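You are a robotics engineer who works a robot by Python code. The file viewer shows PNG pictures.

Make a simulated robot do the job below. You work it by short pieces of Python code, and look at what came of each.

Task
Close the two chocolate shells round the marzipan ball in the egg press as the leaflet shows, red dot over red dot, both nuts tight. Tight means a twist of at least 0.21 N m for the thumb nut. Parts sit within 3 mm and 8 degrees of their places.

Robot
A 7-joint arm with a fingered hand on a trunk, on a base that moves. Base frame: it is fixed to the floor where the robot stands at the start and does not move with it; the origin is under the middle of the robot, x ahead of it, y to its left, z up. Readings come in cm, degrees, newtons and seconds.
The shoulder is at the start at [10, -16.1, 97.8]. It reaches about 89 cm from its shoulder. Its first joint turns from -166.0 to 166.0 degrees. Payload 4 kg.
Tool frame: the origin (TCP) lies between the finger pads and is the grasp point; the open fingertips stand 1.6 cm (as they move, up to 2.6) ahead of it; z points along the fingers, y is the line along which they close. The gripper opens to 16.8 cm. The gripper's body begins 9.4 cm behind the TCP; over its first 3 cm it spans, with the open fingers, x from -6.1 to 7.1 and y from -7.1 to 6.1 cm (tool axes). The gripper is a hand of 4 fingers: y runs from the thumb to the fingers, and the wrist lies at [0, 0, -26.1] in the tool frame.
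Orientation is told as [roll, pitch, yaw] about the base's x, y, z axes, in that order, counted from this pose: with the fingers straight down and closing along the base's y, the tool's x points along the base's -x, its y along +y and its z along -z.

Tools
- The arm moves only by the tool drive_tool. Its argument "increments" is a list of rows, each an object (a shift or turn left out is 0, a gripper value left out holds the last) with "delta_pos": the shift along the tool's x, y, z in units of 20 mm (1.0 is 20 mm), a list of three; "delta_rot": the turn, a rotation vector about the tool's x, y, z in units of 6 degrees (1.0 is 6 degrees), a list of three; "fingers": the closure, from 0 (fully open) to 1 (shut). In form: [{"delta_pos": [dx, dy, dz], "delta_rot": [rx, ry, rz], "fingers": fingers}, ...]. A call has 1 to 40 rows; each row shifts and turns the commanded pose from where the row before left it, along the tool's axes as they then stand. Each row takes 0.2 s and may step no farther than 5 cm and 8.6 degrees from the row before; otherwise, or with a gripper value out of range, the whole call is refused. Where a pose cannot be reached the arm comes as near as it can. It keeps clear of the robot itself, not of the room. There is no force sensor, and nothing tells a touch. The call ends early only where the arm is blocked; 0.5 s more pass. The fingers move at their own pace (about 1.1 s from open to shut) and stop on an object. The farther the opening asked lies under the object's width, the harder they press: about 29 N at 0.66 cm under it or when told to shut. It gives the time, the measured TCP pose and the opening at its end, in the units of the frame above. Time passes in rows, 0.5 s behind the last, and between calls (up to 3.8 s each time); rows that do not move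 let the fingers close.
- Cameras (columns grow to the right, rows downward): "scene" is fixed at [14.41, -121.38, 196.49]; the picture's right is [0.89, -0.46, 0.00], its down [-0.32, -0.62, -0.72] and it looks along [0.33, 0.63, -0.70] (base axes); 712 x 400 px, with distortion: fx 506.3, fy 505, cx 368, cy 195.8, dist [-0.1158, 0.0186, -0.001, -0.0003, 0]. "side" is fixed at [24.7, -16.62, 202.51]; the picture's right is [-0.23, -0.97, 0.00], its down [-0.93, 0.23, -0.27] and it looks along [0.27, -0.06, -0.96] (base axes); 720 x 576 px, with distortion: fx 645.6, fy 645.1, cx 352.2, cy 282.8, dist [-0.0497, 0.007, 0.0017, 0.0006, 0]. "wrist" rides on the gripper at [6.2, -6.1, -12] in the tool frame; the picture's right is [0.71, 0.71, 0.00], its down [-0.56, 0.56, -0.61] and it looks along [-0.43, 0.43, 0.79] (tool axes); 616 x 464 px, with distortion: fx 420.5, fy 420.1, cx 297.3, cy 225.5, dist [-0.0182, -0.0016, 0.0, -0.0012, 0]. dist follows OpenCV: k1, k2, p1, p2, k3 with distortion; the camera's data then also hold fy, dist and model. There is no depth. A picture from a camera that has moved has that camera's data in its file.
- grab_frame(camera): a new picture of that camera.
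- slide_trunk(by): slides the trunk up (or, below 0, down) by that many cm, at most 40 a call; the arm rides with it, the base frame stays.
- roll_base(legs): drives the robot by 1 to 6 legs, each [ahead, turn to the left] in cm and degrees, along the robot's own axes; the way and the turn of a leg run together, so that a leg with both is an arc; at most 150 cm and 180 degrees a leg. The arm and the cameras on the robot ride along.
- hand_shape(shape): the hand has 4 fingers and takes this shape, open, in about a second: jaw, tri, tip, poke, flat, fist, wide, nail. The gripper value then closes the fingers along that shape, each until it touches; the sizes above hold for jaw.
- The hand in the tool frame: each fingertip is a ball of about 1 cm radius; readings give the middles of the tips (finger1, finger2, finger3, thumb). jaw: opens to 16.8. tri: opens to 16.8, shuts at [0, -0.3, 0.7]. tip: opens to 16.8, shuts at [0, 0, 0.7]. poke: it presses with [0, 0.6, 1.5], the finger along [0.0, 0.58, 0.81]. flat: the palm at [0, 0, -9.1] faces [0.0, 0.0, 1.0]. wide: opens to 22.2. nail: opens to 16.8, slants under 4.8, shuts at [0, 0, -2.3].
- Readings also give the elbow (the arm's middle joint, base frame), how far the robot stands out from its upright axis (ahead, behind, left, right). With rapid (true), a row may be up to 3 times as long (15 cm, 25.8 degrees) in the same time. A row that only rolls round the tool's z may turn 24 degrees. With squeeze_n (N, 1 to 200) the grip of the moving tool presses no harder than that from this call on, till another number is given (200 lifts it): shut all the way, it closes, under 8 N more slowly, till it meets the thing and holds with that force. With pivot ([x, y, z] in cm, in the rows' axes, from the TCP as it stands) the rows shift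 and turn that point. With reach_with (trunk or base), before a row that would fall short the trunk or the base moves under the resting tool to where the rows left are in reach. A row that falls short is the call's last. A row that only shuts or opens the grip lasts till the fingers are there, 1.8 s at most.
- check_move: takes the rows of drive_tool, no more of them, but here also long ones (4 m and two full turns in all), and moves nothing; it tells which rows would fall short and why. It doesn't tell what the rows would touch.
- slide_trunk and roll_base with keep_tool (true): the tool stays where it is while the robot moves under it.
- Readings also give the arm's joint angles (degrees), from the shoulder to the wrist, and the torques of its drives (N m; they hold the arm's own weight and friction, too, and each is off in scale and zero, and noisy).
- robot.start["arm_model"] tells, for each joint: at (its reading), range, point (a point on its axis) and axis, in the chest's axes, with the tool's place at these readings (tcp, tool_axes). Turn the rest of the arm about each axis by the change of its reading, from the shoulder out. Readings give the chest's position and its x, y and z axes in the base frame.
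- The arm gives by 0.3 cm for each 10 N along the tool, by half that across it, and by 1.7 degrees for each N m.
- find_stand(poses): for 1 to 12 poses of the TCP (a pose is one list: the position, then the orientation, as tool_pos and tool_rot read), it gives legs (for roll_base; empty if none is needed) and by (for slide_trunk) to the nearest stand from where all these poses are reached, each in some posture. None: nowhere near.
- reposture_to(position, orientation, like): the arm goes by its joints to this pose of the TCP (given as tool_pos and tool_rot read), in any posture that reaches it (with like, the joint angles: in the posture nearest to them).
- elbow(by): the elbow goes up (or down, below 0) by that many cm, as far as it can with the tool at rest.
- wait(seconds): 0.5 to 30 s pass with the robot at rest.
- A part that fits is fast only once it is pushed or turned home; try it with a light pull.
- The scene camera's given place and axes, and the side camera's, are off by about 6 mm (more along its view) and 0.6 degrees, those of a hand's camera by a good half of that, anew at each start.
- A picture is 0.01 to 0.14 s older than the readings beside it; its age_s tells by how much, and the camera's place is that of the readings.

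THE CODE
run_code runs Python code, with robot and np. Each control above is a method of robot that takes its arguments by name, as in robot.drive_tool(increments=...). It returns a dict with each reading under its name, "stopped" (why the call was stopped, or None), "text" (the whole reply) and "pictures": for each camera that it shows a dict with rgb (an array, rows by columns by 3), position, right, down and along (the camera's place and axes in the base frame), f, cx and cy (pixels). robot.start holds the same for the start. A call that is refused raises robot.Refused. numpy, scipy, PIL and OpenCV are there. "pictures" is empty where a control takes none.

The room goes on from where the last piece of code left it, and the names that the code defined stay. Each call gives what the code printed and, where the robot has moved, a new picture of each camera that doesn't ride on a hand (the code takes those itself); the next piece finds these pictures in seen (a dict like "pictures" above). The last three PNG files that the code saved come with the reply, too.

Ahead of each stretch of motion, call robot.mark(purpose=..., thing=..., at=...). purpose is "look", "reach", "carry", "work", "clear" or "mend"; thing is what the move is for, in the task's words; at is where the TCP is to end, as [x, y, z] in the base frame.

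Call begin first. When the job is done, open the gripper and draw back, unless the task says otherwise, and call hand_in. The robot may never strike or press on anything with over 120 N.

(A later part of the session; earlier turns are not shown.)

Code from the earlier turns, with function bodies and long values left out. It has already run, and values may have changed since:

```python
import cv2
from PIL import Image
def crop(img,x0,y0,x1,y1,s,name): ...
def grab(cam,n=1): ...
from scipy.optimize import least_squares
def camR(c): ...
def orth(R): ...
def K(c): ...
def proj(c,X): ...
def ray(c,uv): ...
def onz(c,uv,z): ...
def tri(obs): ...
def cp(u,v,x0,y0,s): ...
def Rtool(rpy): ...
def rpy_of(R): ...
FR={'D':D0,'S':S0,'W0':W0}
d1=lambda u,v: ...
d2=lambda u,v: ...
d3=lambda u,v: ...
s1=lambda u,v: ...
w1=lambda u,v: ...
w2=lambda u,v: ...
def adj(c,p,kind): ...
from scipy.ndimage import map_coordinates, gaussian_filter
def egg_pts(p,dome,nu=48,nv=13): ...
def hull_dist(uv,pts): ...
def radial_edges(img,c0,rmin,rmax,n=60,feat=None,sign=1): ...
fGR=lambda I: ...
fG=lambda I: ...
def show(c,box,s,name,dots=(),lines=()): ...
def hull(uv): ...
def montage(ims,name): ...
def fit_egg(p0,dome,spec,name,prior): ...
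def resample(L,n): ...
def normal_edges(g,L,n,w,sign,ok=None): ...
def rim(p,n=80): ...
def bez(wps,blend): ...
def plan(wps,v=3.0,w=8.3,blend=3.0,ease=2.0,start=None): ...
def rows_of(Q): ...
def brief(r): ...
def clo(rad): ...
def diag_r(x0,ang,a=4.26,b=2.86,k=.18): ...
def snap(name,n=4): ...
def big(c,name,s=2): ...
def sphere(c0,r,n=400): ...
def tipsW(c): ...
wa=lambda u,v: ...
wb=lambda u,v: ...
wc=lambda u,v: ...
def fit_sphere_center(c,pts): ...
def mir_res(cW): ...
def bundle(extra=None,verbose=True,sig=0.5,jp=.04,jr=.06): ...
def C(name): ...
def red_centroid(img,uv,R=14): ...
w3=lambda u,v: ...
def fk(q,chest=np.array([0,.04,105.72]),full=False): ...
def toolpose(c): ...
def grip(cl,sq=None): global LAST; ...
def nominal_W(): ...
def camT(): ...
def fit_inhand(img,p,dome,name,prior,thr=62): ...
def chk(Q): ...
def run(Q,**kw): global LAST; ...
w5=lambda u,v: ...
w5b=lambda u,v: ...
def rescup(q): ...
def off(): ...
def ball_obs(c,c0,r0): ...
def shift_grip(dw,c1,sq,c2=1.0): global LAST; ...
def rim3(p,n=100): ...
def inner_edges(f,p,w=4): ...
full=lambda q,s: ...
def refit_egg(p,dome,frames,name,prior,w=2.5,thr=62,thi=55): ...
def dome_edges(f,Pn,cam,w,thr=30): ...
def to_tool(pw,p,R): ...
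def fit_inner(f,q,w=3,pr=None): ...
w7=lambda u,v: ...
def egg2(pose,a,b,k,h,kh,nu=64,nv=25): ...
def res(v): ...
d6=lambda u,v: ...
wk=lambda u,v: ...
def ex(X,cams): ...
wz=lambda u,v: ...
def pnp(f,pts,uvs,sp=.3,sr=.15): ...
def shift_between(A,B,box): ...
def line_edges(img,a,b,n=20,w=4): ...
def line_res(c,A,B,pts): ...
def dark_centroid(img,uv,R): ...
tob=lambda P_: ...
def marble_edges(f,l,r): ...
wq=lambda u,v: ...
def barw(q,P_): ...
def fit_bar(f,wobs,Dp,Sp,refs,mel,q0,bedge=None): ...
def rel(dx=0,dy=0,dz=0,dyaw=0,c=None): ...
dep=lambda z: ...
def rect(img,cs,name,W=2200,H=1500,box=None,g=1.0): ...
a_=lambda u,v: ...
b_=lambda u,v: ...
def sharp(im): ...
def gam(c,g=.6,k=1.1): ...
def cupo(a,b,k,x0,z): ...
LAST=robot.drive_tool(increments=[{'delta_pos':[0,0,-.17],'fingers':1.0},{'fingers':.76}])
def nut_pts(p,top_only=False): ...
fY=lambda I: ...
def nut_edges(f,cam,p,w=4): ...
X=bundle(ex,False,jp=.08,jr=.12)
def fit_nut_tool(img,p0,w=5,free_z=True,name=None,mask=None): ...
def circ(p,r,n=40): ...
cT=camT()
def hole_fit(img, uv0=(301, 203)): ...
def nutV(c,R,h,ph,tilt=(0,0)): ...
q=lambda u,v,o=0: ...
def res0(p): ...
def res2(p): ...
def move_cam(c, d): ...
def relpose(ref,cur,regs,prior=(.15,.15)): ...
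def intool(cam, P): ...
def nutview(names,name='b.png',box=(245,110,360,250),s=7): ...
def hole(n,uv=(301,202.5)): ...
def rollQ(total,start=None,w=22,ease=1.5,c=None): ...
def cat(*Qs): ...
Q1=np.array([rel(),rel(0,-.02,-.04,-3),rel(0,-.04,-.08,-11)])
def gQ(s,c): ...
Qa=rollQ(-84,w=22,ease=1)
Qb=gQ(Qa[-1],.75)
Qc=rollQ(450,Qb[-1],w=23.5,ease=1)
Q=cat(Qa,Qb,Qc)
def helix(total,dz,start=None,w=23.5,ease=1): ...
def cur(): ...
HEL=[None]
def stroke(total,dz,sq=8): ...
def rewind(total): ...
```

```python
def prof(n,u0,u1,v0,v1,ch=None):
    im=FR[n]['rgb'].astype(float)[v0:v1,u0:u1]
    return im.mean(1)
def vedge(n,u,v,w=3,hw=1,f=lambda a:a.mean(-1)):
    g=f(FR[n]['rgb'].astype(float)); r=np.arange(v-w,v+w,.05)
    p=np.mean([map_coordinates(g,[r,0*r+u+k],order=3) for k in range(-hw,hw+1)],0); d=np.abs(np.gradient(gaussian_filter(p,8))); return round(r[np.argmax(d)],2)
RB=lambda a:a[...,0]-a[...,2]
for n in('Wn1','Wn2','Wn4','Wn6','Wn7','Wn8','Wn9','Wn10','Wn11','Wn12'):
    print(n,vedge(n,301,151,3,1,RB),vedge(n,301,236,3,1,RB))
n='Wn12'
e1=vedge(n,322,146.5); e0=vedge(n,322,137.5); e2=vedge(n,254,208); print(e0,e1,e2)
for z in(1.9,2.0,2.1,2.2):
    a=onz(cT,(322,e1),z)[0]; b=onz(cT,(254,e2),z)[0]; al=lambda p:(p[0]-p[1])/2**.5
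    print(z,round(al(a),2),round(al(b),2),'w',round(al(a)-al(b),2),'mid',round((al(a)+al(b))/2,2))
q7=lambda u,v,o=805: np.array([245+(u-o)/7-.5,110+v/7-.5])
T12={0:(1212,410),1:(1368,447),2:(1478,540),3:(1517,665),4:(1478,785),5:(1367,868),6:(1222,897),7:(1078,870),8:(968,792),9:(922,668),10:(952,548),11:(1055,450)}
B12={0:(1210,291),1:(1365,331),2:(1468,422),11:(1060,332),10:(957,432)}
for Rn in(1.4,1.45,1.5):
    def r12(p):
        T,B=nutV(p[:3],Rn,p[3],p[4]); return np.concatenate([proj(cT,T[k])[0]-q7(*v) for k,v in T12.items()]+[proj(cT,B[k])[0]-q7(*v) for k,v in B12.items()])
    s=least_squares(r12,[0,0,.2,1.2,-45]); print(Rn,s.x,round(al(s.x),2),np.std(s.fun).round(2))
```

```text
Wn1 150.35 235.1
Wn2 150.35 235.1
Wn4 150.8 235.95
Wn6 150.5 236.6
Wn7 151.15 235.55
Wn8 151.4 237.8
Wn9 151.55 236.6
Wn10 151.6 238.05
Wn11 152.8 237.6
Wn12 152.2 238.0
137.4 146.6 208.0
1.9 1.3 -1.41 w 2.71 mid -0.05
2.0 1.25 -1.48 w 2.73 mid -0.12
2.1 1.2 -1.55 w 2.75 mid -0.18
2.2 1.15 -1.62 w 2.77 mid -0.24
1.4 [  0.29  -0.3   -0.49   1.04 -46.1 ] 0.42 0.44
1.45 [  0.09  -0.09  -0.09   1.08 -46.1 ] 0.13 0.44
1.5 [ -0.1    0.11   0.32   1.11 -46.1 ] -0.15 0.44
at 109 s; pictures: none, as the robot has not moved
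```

```python
robot.mark(purpose='work',thing='thumb nut',at=[48.25,-12.33,96.55])
for k in(13,14):
    stroke(-450,-.07); snap('Wn%da'%k,3)
    if abs(LAST['joint torques'][6])>.1: break
    rewind(450); c=snap('Wn%d'%k,6)
    print(k,vedge('Wn%d'%k,301,152,3,1,RB),vedge('Wn%d'%k,322,149,4))
nutview(['Wn12',[n for n in FR][-1]])
```

```text
22 every row is in reach
{'stopped': None, 'time': 114.5, 'tool_pos': [48.3, -12.29, 96.66], 'tool_rot': [-0.1, 0.0, 48.0], 'finger_gap': 2.54, 'fingertips': [[2.02, 0.01, 0.73], [0.08, 2.07, 0.71], [-2.19, -0.02, 0.71], [-0.06, -2.27, 0.52]], 'joint angles': [95.3, -110.4, 43.5, 46.4, 78.3, 90.0, 158.7], 'joint torques': [-1.25, 0.37, -18.8, -6.96, -0.3, -0.48, 0.0]}
cmd [ 48.33 -12.36  96.55] -312.0 1.0 rows 22 | cam-tool [ 48.43 -12.32  96.62] [-0.14 -0.11 47.97] chest z 102.66
22 every row is in reach
{'stopped': None, 'time': 120.0, 'tool_pos': [48.04, -12.3, 96.8], 'tool_rot': [0.0, 0.0, 138.7], 'finger_gap': 4.12, 'fingertips': [[3.05, -0.04, 0.71], [0.04, 2.95, 0.68], [-3.04, 0.04, 0.55], [0.03, -3.11, 0.77]], 'joint angles': [94.6, -90.6, 41.3, 48.7, -75.0, 90.0, -157.7], 'joint torques': [-0.6, -0.14, -15.29, -5.03, -0.01, -0.06, 0.06]}
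cmd [ 48.33 -12.36  96.55] 138.0 0.75 rows 22 | cam-tool [ 48.21 -12.3   96.9 ] [ -0.04  -0.13 138.66] chest z 102.08
13 149.65 148.5
22 every row is in reach
{'stopped': None, 'time': 125.4, 'tool_pos': [48.28, -12.4, 96.75], 'tool_rot': [0.1, -0.2, 48.4], 'finger_gap': 2.46, 'fingertips': [[2.25, 0.05, 0.69], [0.05, 2.31, 0.64], [-2.19, 0.01, 0.57], [0.05, -2.1, 0.56]], 'joint angles': [95.0, -109.6, 41.1, 48.8, 72.5, 90.2, 163.7], 'joint torques': [-0.92, 0.19, -14.4, -4.18, 0.19, 0.15, 0.32]}
cmd [ 48.33 -12.36  96.48] -312.0 1.0 rows 22 | cam-tool [ 48.43 -12.33  96.78] [ 0.06 -0.35 48.5 ] chest z 101.92
at 125 s; pictures: scene, side, b.png
```

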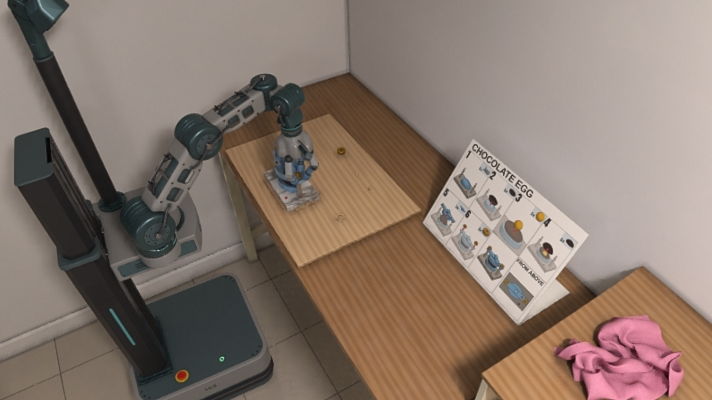

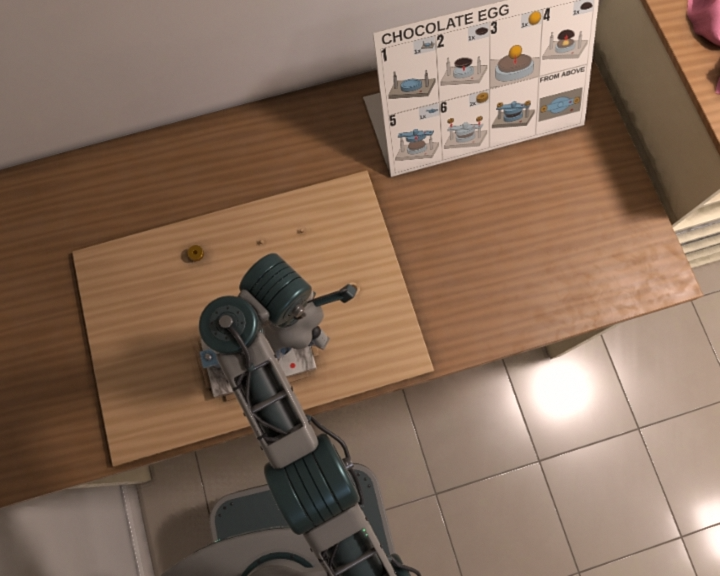

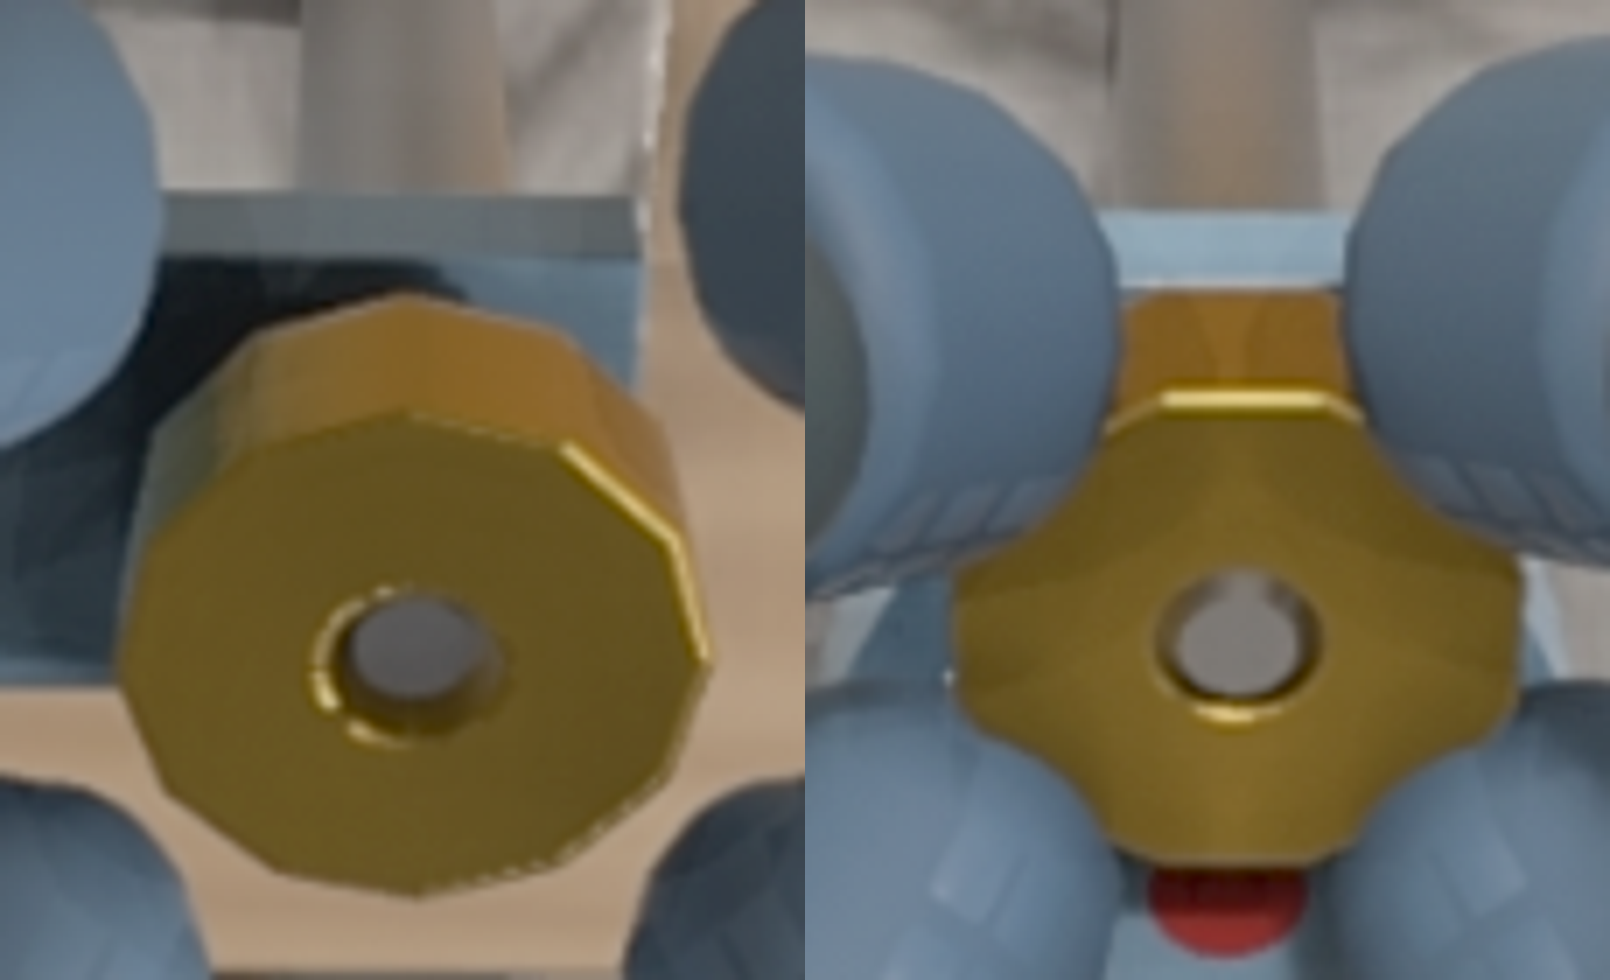

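```python
nutview(['Wn9','Wn11','Wn13a','Wn14a'],'a.png',(262,125,345,245),5)
nutview(['Wn12','Wn13'],'b.png')
c=snap('Wn14b',8); big(c,'c.png')
r=robot.grab_frame(camera='wrist'); print(r.keys(), r['text'][:600])
```

```text
dict_keys(['stopped', 'text', 'taken', 'pictures']) taken
at 125 s; pictures: a.png, b.png, c.png
```

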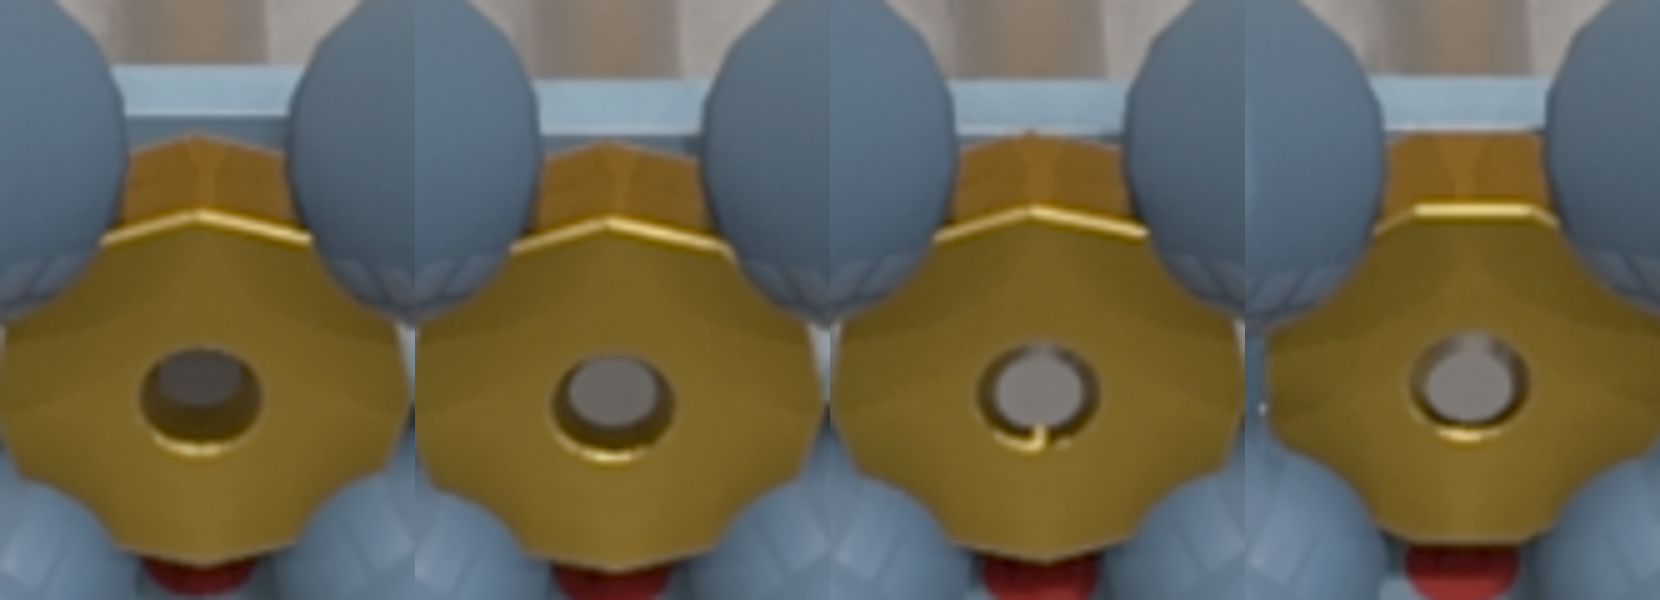

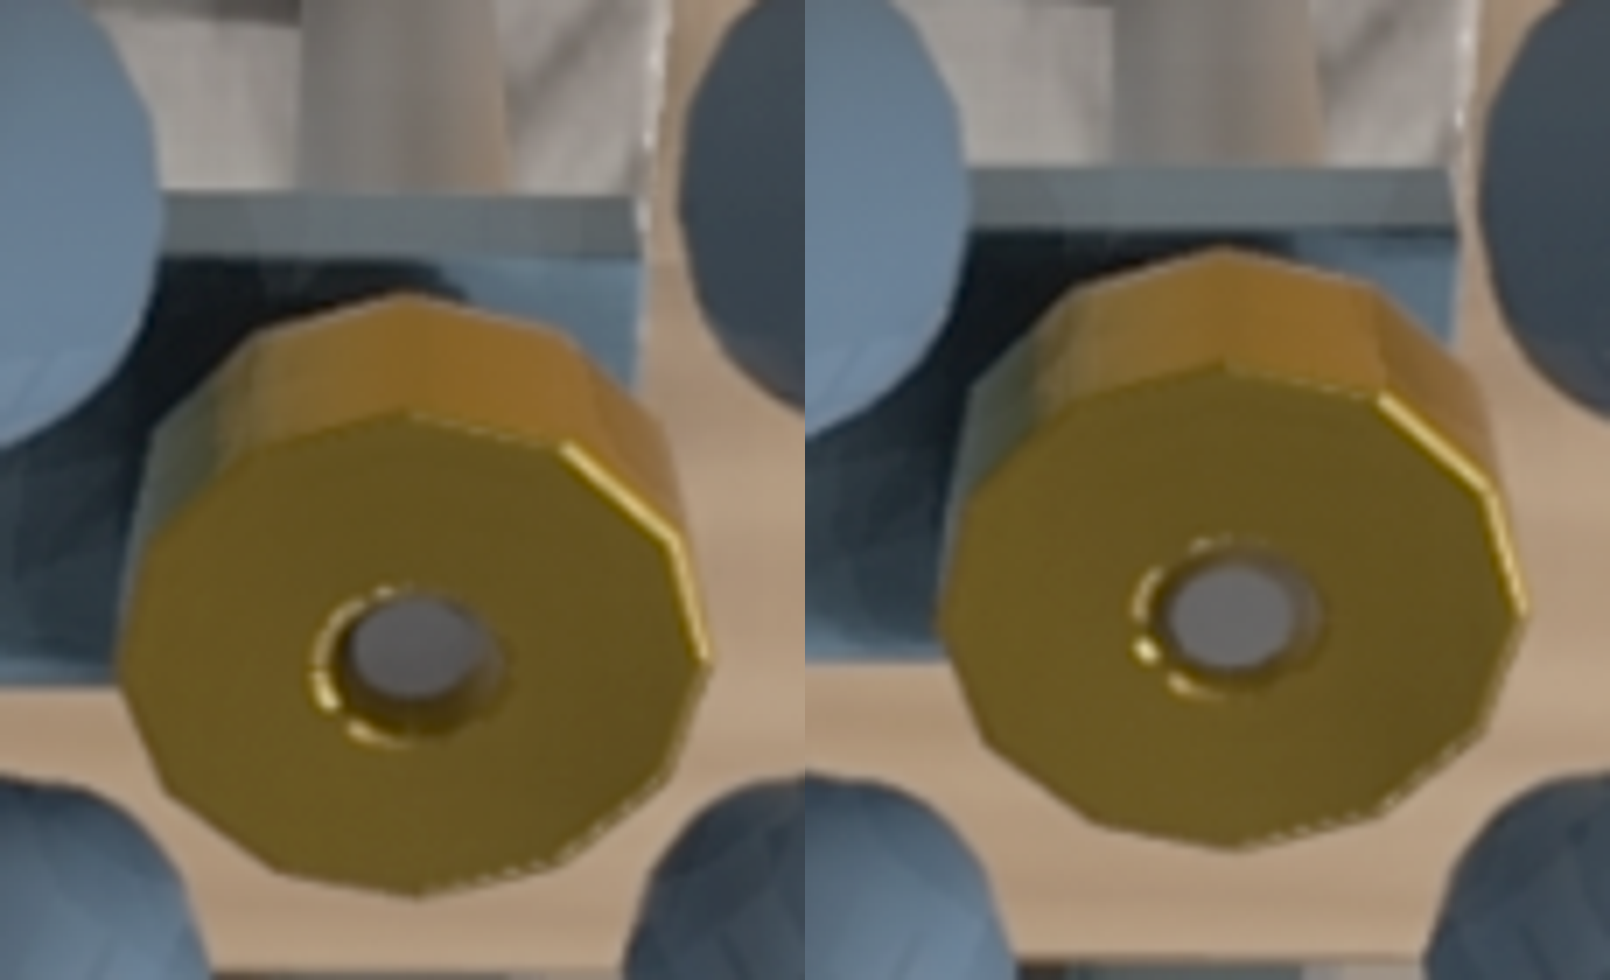

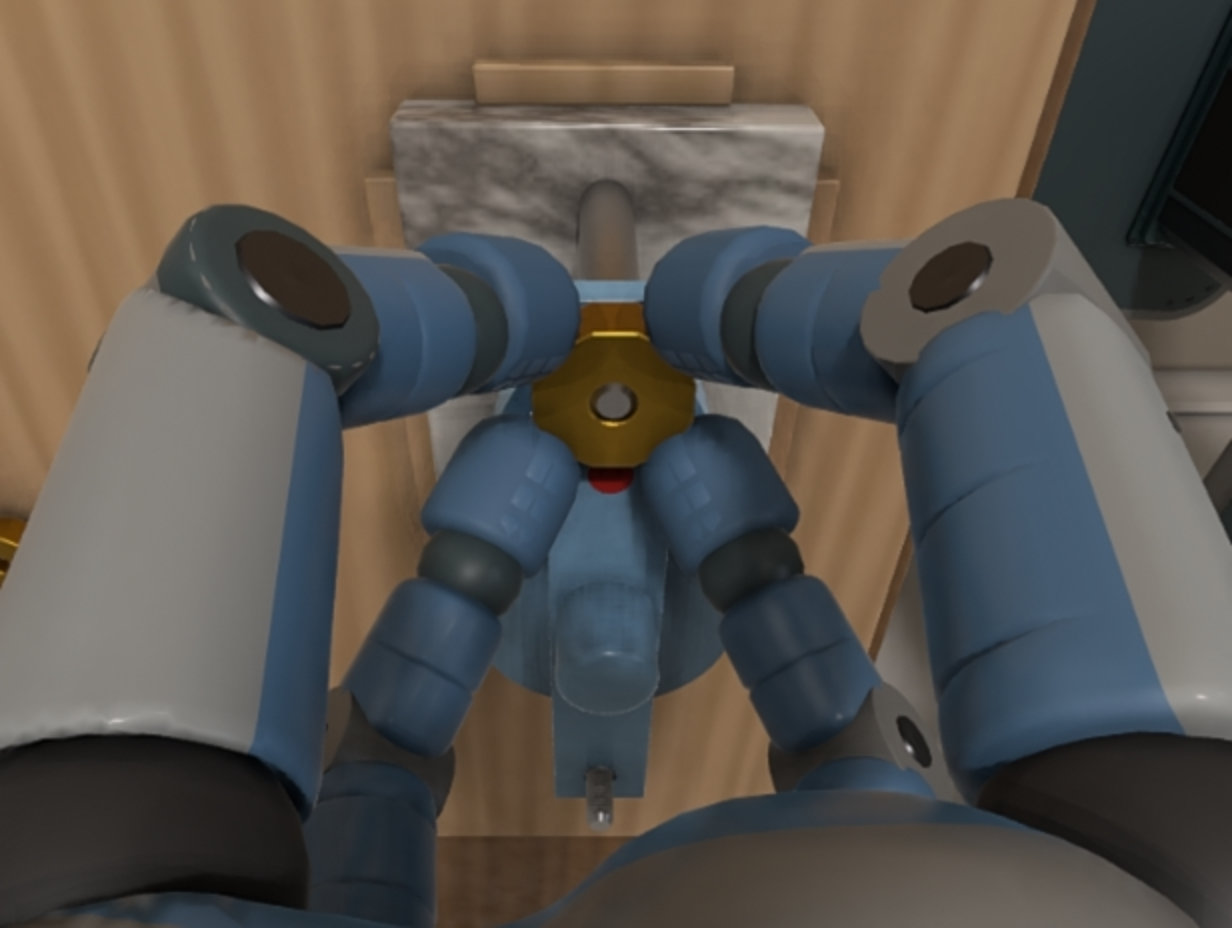

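```python
print(list(FR))
tiles=[]
for f in FR:
    if f[0]!='W' or f.startswith('Wn'): continue
    for nm in('nutR','nutL'):
        try: Cf=C(f)
        except Exception as e: continue
        P=X[nm]-[0,0,.7]; v=P-Cf['position']
        if v@Cf['along']<=0: continue
        uv=proj(Cf,P)[0]
        if 12<uv[0]<604 and 12<uv[1]<452:
            el=np.degrees(np.arctan2(np.hypot(*v[:2]),-v[2])); d=np.linalg.norm(v)
            h=int(3.2*420/(v@Cf['along'])); 
            im=cv2.getRectSubPix(FR[f]['rgb'],(2*h,2*h),tuple(map(float,uv)))
            if (im[h-2:h+3,h-2:h+3,0].mean()>im[h-2:h+3,h-2:h+3,2].mean()*2):
                im=cv2.resize((255*(im/255.)**.65).astype(np.uint8),(400,400),interpolation=cv2.INTER_CUBIC)
                cv2.putText(im,'%s %s %.0fdeg %.0fcm'%(f,nm,el,d),(5,20),0,.6,(255,255,255),1); tiles.append((el,im))
tiles.sort(key=lambda t:-t[0]); T=[t[1] for t in tiles[:12]]
while len(T)%4: T.append(0*T[0])
Image.fromarray(np.vstack([np.hstack(T[i:i+4]) for i in range(0,len(T),4)])).save('a.png')
s=grab('side',12); sc=grab('scene',12)
crop(s['rgb'],440,85,590,155,11,'b.png')
crop(sc['rgb'],255,130,365,220,12,'c.png')
```

```text
['D', 'S', 'W0', 'W1', 'W3', 'S3', 'W4', 'W5', 'W6', 'W7', 'W8', 'W9', 'W10', 'W11', 'W12', 'W13', 'W14', 'W15', 'W16', 'W17', 'W18', 'W19', 'W20', 'W21', 'W22', 'W23', 'W24', 'W25', 'W26', 'W27', 'W28', 'W29', 'W30', 'W31', 'W32', 'W33', 'Wn0', 'Wn1', 'Wn2', 'Wn3', 'Wn4', 'Wn5', 'Wn6', 'Wn7', 'Wn8', 'Wn9', 'Wn10', 'Wn11', 'Wn12', 'Wn13a', 'Wn13', 'Wn14a', 'Wn14b']
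at 125 s; pictures: a.png, b.png, c.png
```

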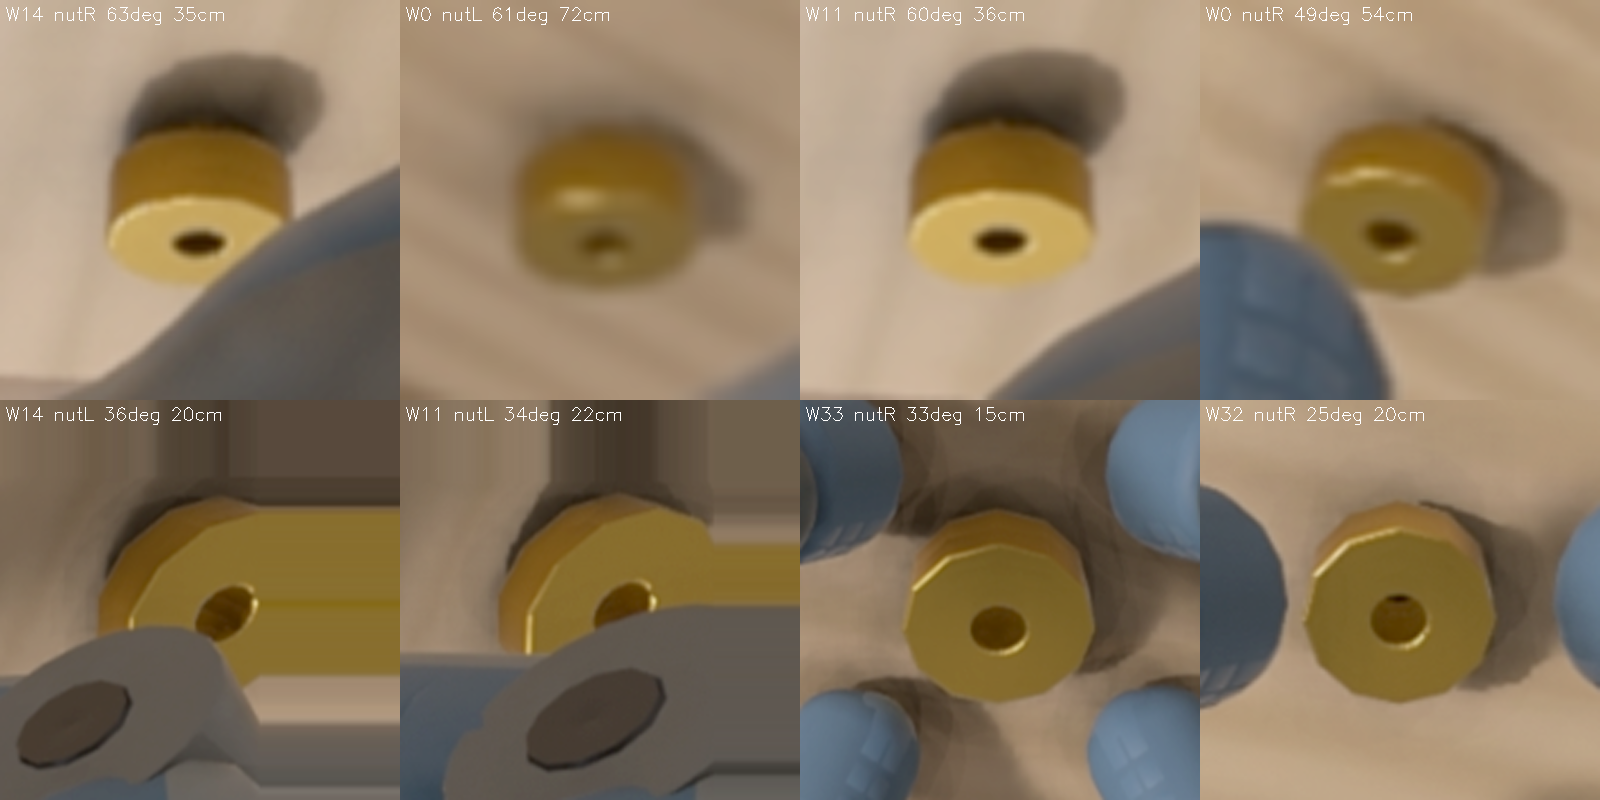

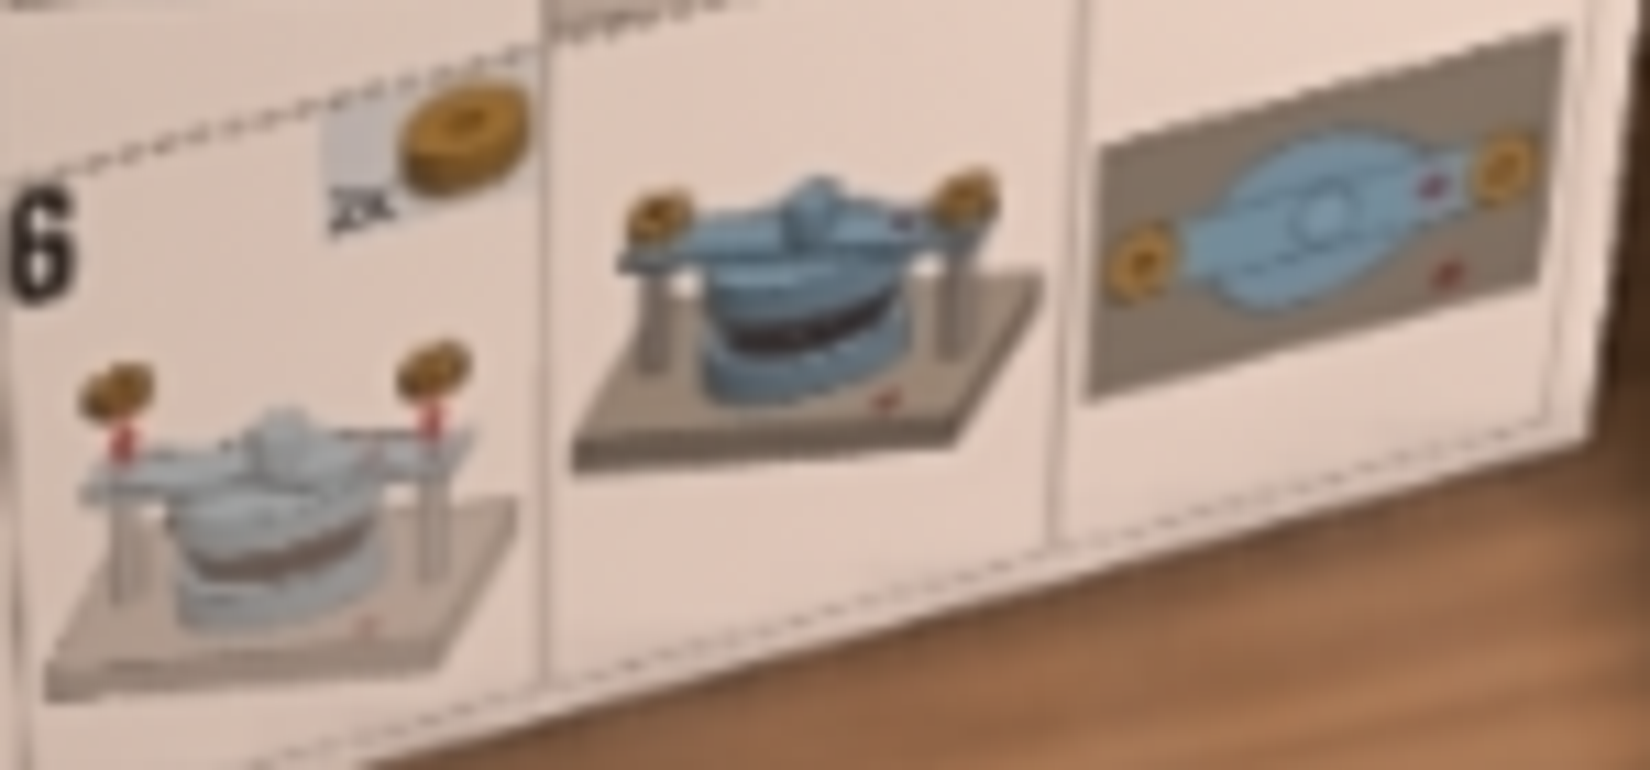

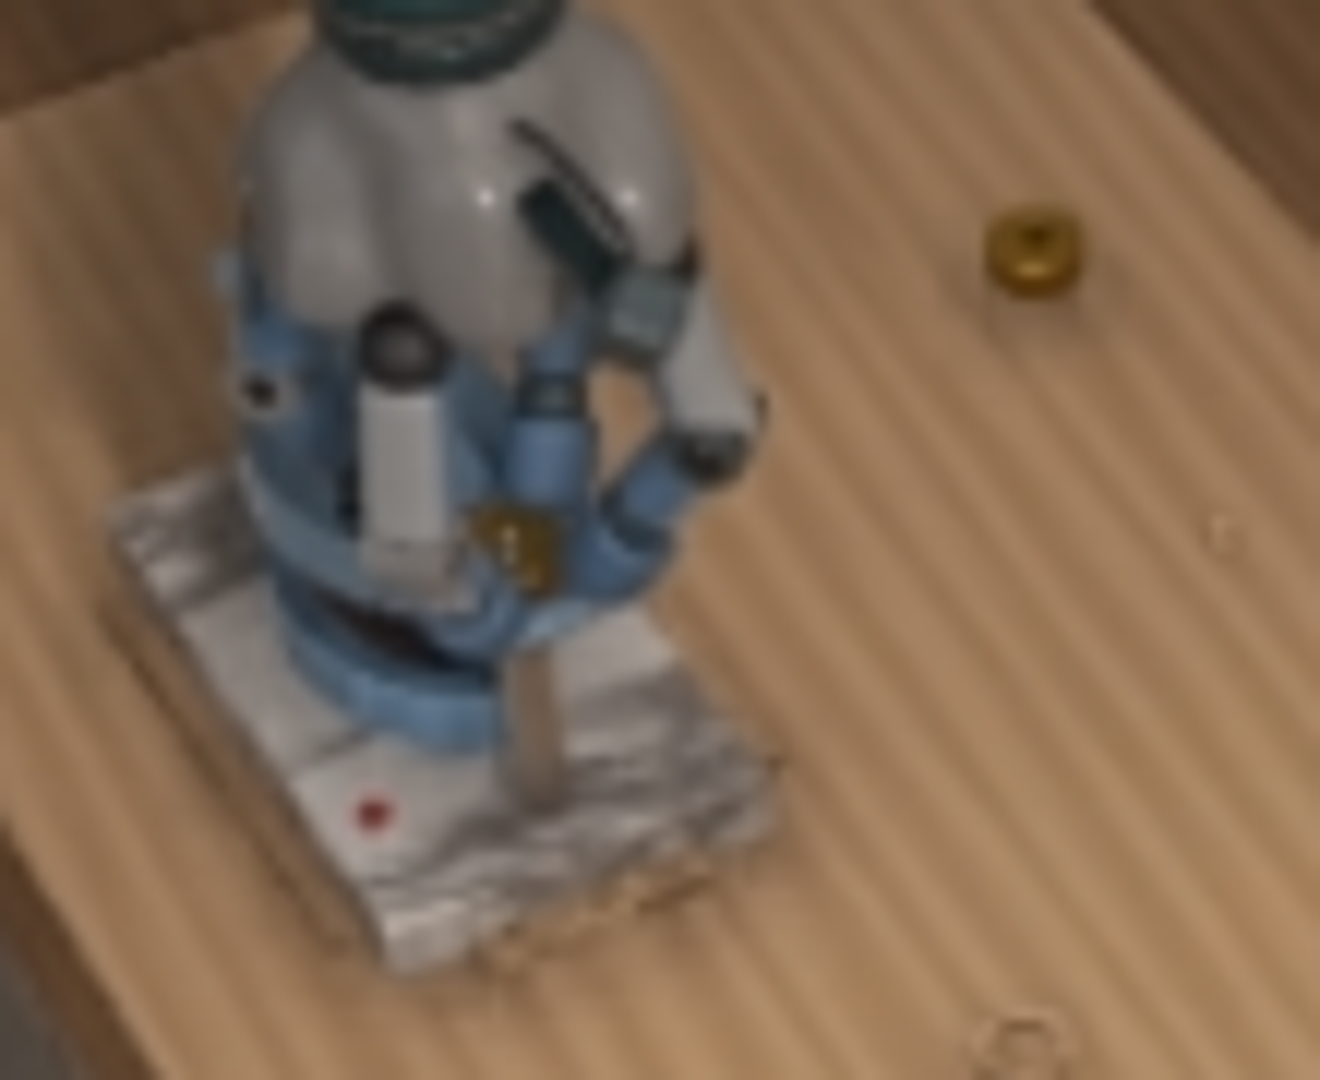

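```python
for a in(-10,-13,-16,-19):
    print(a,end=' '); chk(rollQ(a,w=5,ease=.5))
Qg=gQ(cur(),1.0); Q=cat(Qg,rollQ(-13,Qg[-1],w=5,ease=.5))
if chk(Q):
    robot.mark(purpose='work',thing='thumb nut',at=[48.25,-12.33,96.7])
    run(Q,squeeze_n=13); snap('Wn15',6); nutview(['Wn14b','Wn15'])
```

```text
-10 3 every row is in reach
-13 4 every row is in reach
-16 4 every row is in reach
-19 5 every row is in reach
5 every row is in reach
{'stopped': None, 'time': 127.0, 'tool_pos': [48.2, -12.35, 96.85], 'tool_rot': [0.0, -0.2, 35.9], 'finger_gap': 2.45, 'fingertips': [[2.25, 0.05, 0.69], [0.0, 2.2, 0.61], [-2.0, -0.02, 0.55], [-0.02, -2.02, 0.7]], 'joint angles': [92.5, -108.0, 41.1, 48.8, 78.9, 89.9, 170.8], 'joint torques': [-1.87, -0.26, -15.66, -5.33, -0.1, 0.1, 0.22]}
cmd [ 48.33 -12.36  96.48] -325.0 1.0 rows 5 | cam-tool [ 48.34 -12.38  96.93] [-0.14 -0.12 35.73] chest z 101.91
at 127 s; pictures: scene, side, b.png
```

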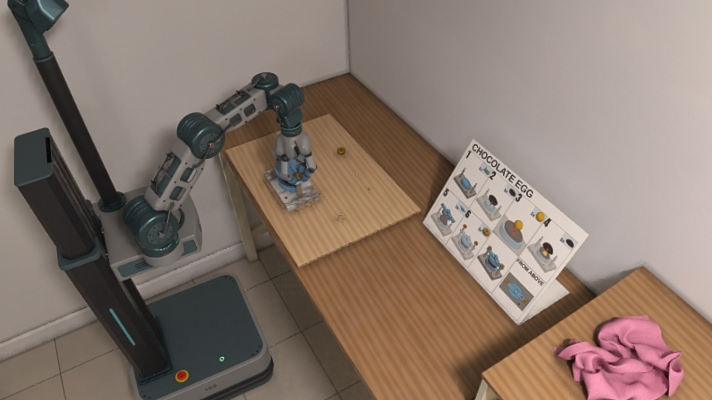

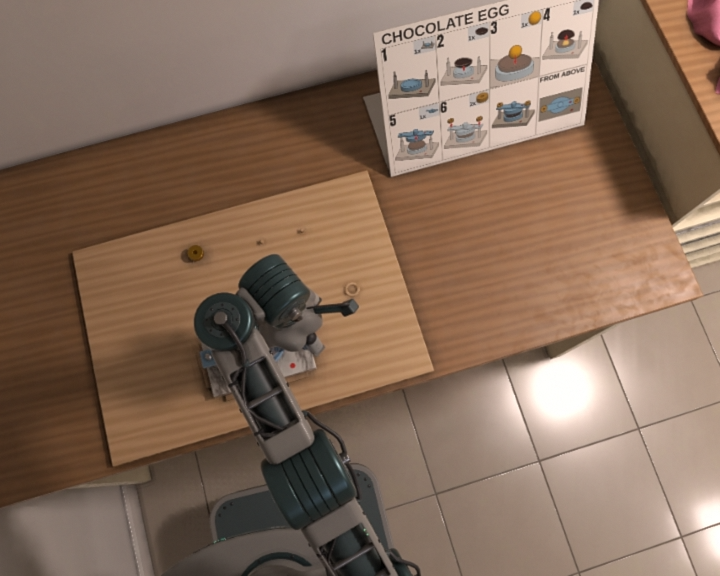

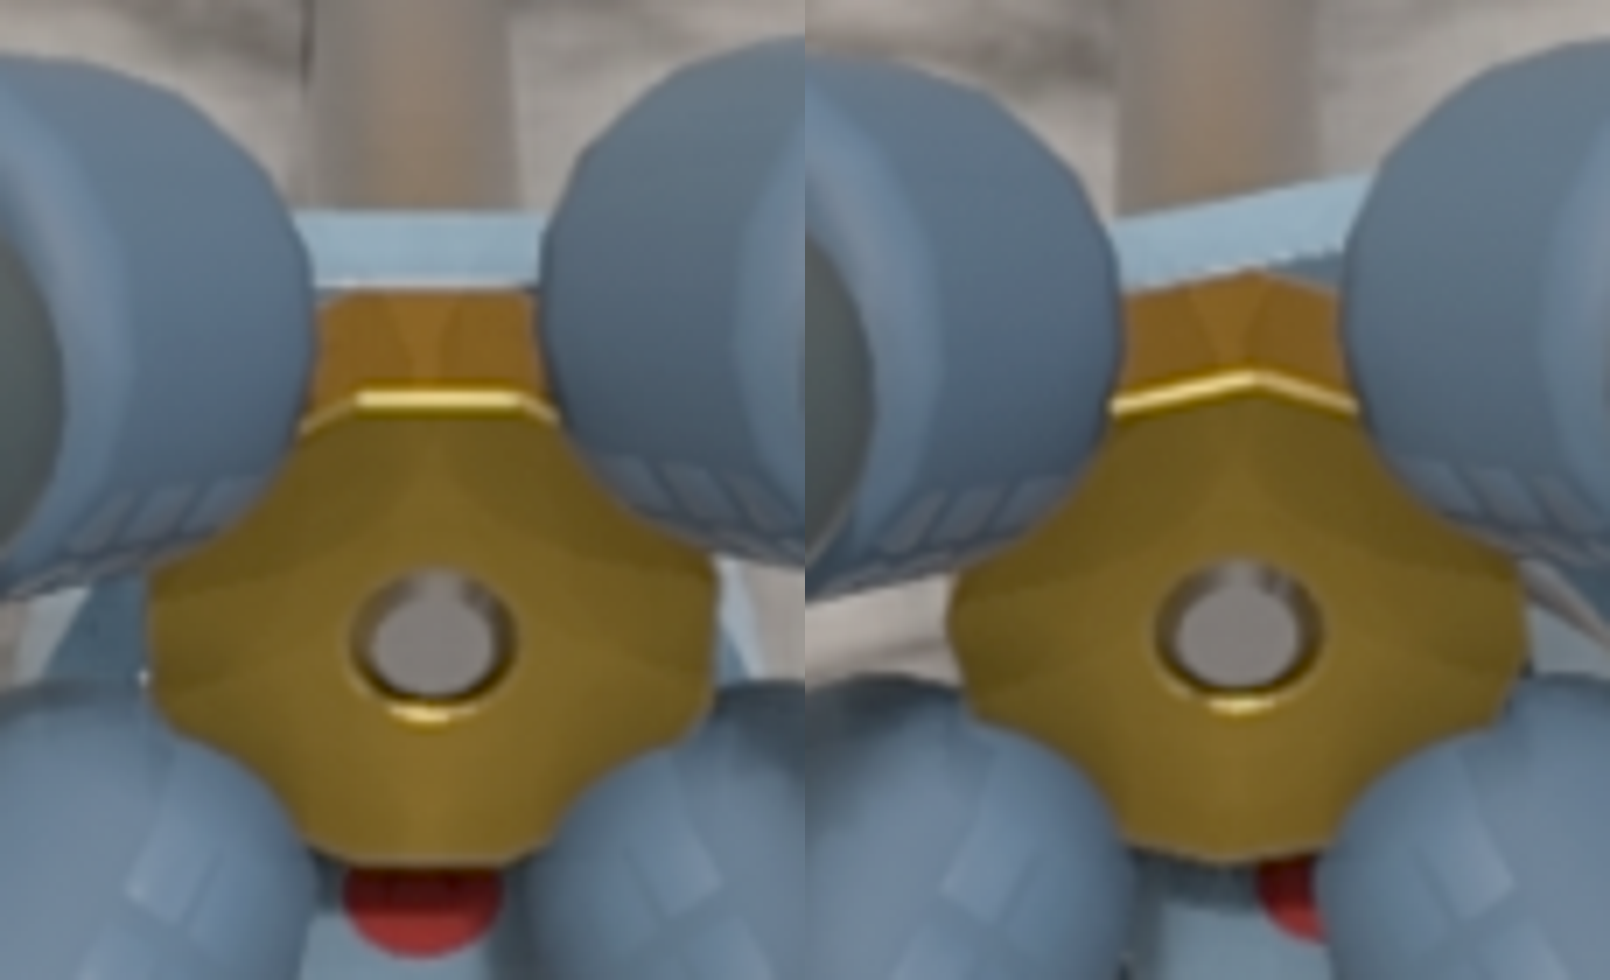

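```python
robot.mark(purpose='work',thing='thumb nut',at=[48.25,-12.33,96.5])
Qb=gQ(cur(),.77); Q=cat(Qb,helix(58,-.15,Qb[-1],w=20))
if chk(Q):
    run(Q); snap('Wn16',6); nutview(['Wn15','Wn16'])
    print(vedge('Wn16',305,236,5,1,RB))
```

```text
5 every row is in reach
{'stopped': None, 'time': 129.3, 'tool_pos': [48.18, -12.33, 96.65], 'tool_rot': [0.0, 0.1, 93.5], 'finger_gap': 3.79, 'fingertips': [[2.9, 0.02, 0.71], [0.08, 2.86, 0.72], [-2.76, 0.03, 0.75], [0.0, -2.94, 0.64]], 'joint angles': [101.7, -114.7, 41.6, 48.5, 56.8, 89.9, 132.6], 'joint torques': [-0.61, -0.27, -16.0, -5.96, 0.0, -0.08, 0.01]}
cmd [ 48.33 -12.36  96.33] -267.0 0.77 rows 5 | cam-tool [ 48.31 -12.23  96.63] [-0.09  0.04 93.48] chest z 101.91
236.2
at 129 s; pictures: scene, side, b.png
```

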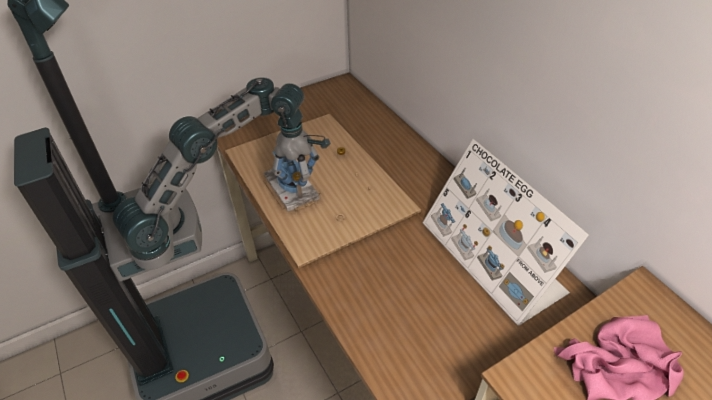

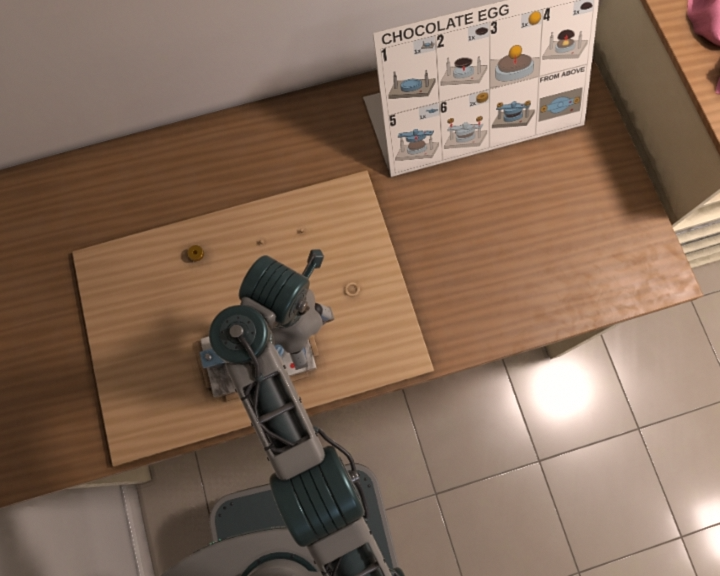

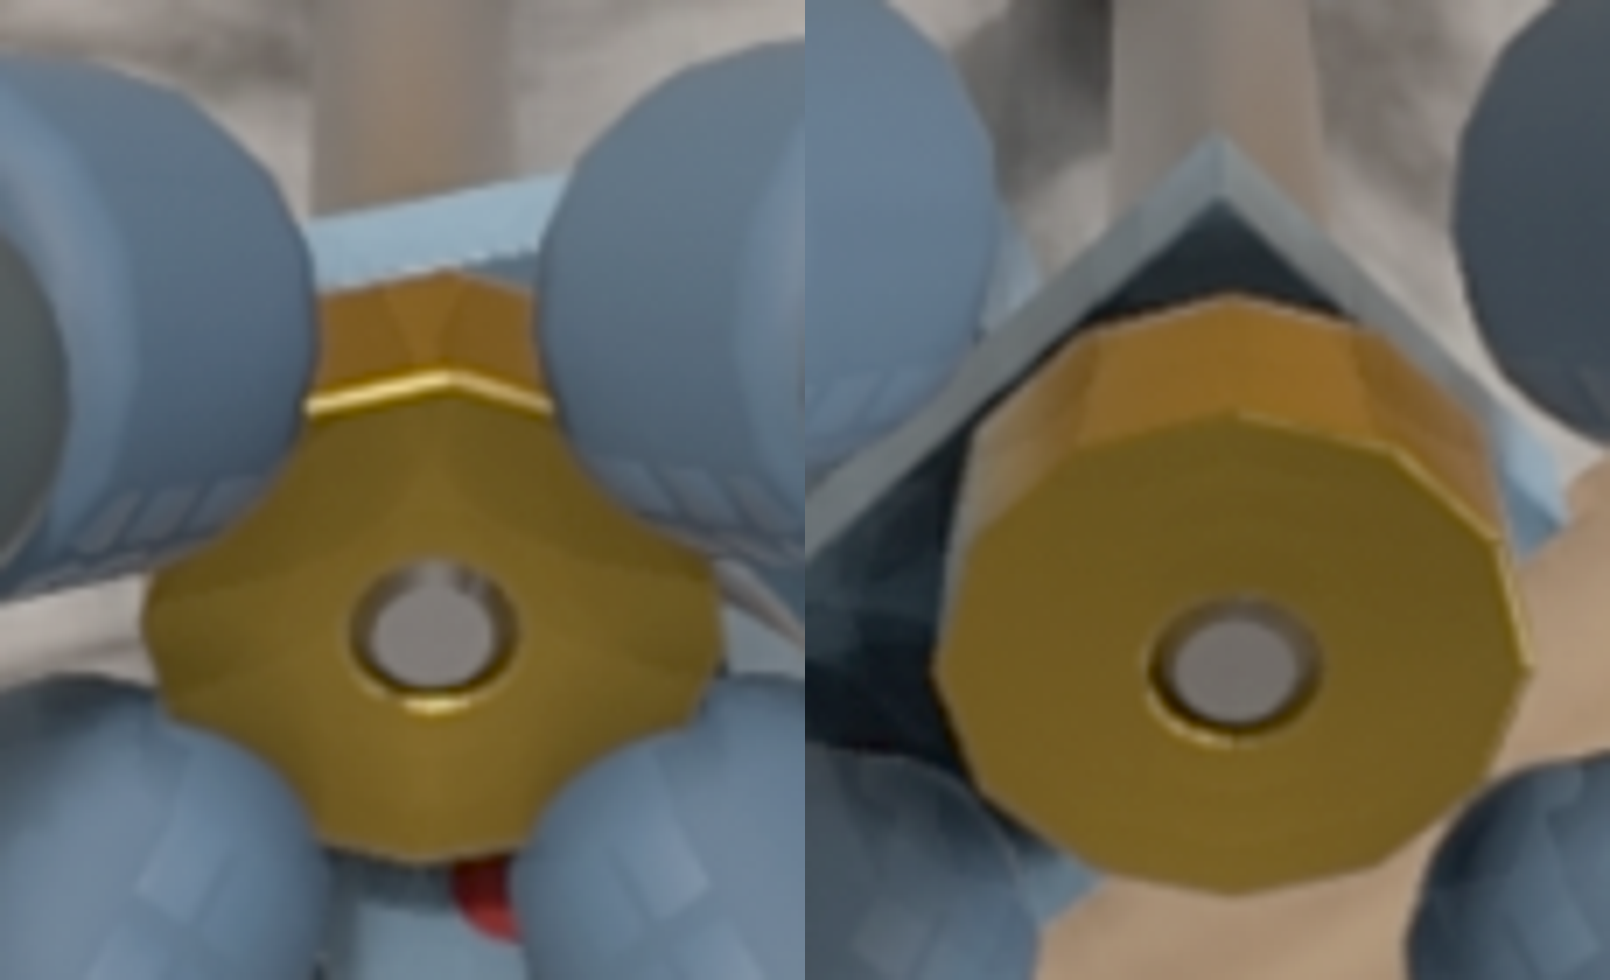

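```python
Qg=gQ(cur(),1.0); Q=cat(Qg,rollQ(-12,Qg[-1],w=5,ease=.5))
run(Q,squeeze_n=12); snap('Wn17',6); nutview(['Wn16','Wn17'])
```

```text
{'stopped': None, 'time': 131.6, 'tool_pos': [48.16, -12.36, 96.6], 'tool_rot': [0.2, 0.2, 82.2], 'finger_gap': 2.6, 'fingertips': [[2.25, 0.02, 0.72], [-0.04, 2.16, 0.6], [-2.16, 0.08, 0.62], [0.02, -2.15, 0.65]], 'joint angles': [101.5, -114.5, 42.1, 48.2, 58.4, 89.9, 142.4], 'joint torques': [-0.8, 0.51, -18.69, -7.2, 0.18, -0.18, 0.45]}
cmd [ 48.33 -12.36  96.33] -279.0 1.0 rows 4 | cam-tool [ 48.26 -12.21  96.53] [ 0.09  0.11 82.14] chest z 102.16
at 132 s; pictures: scene, side, b.png
```

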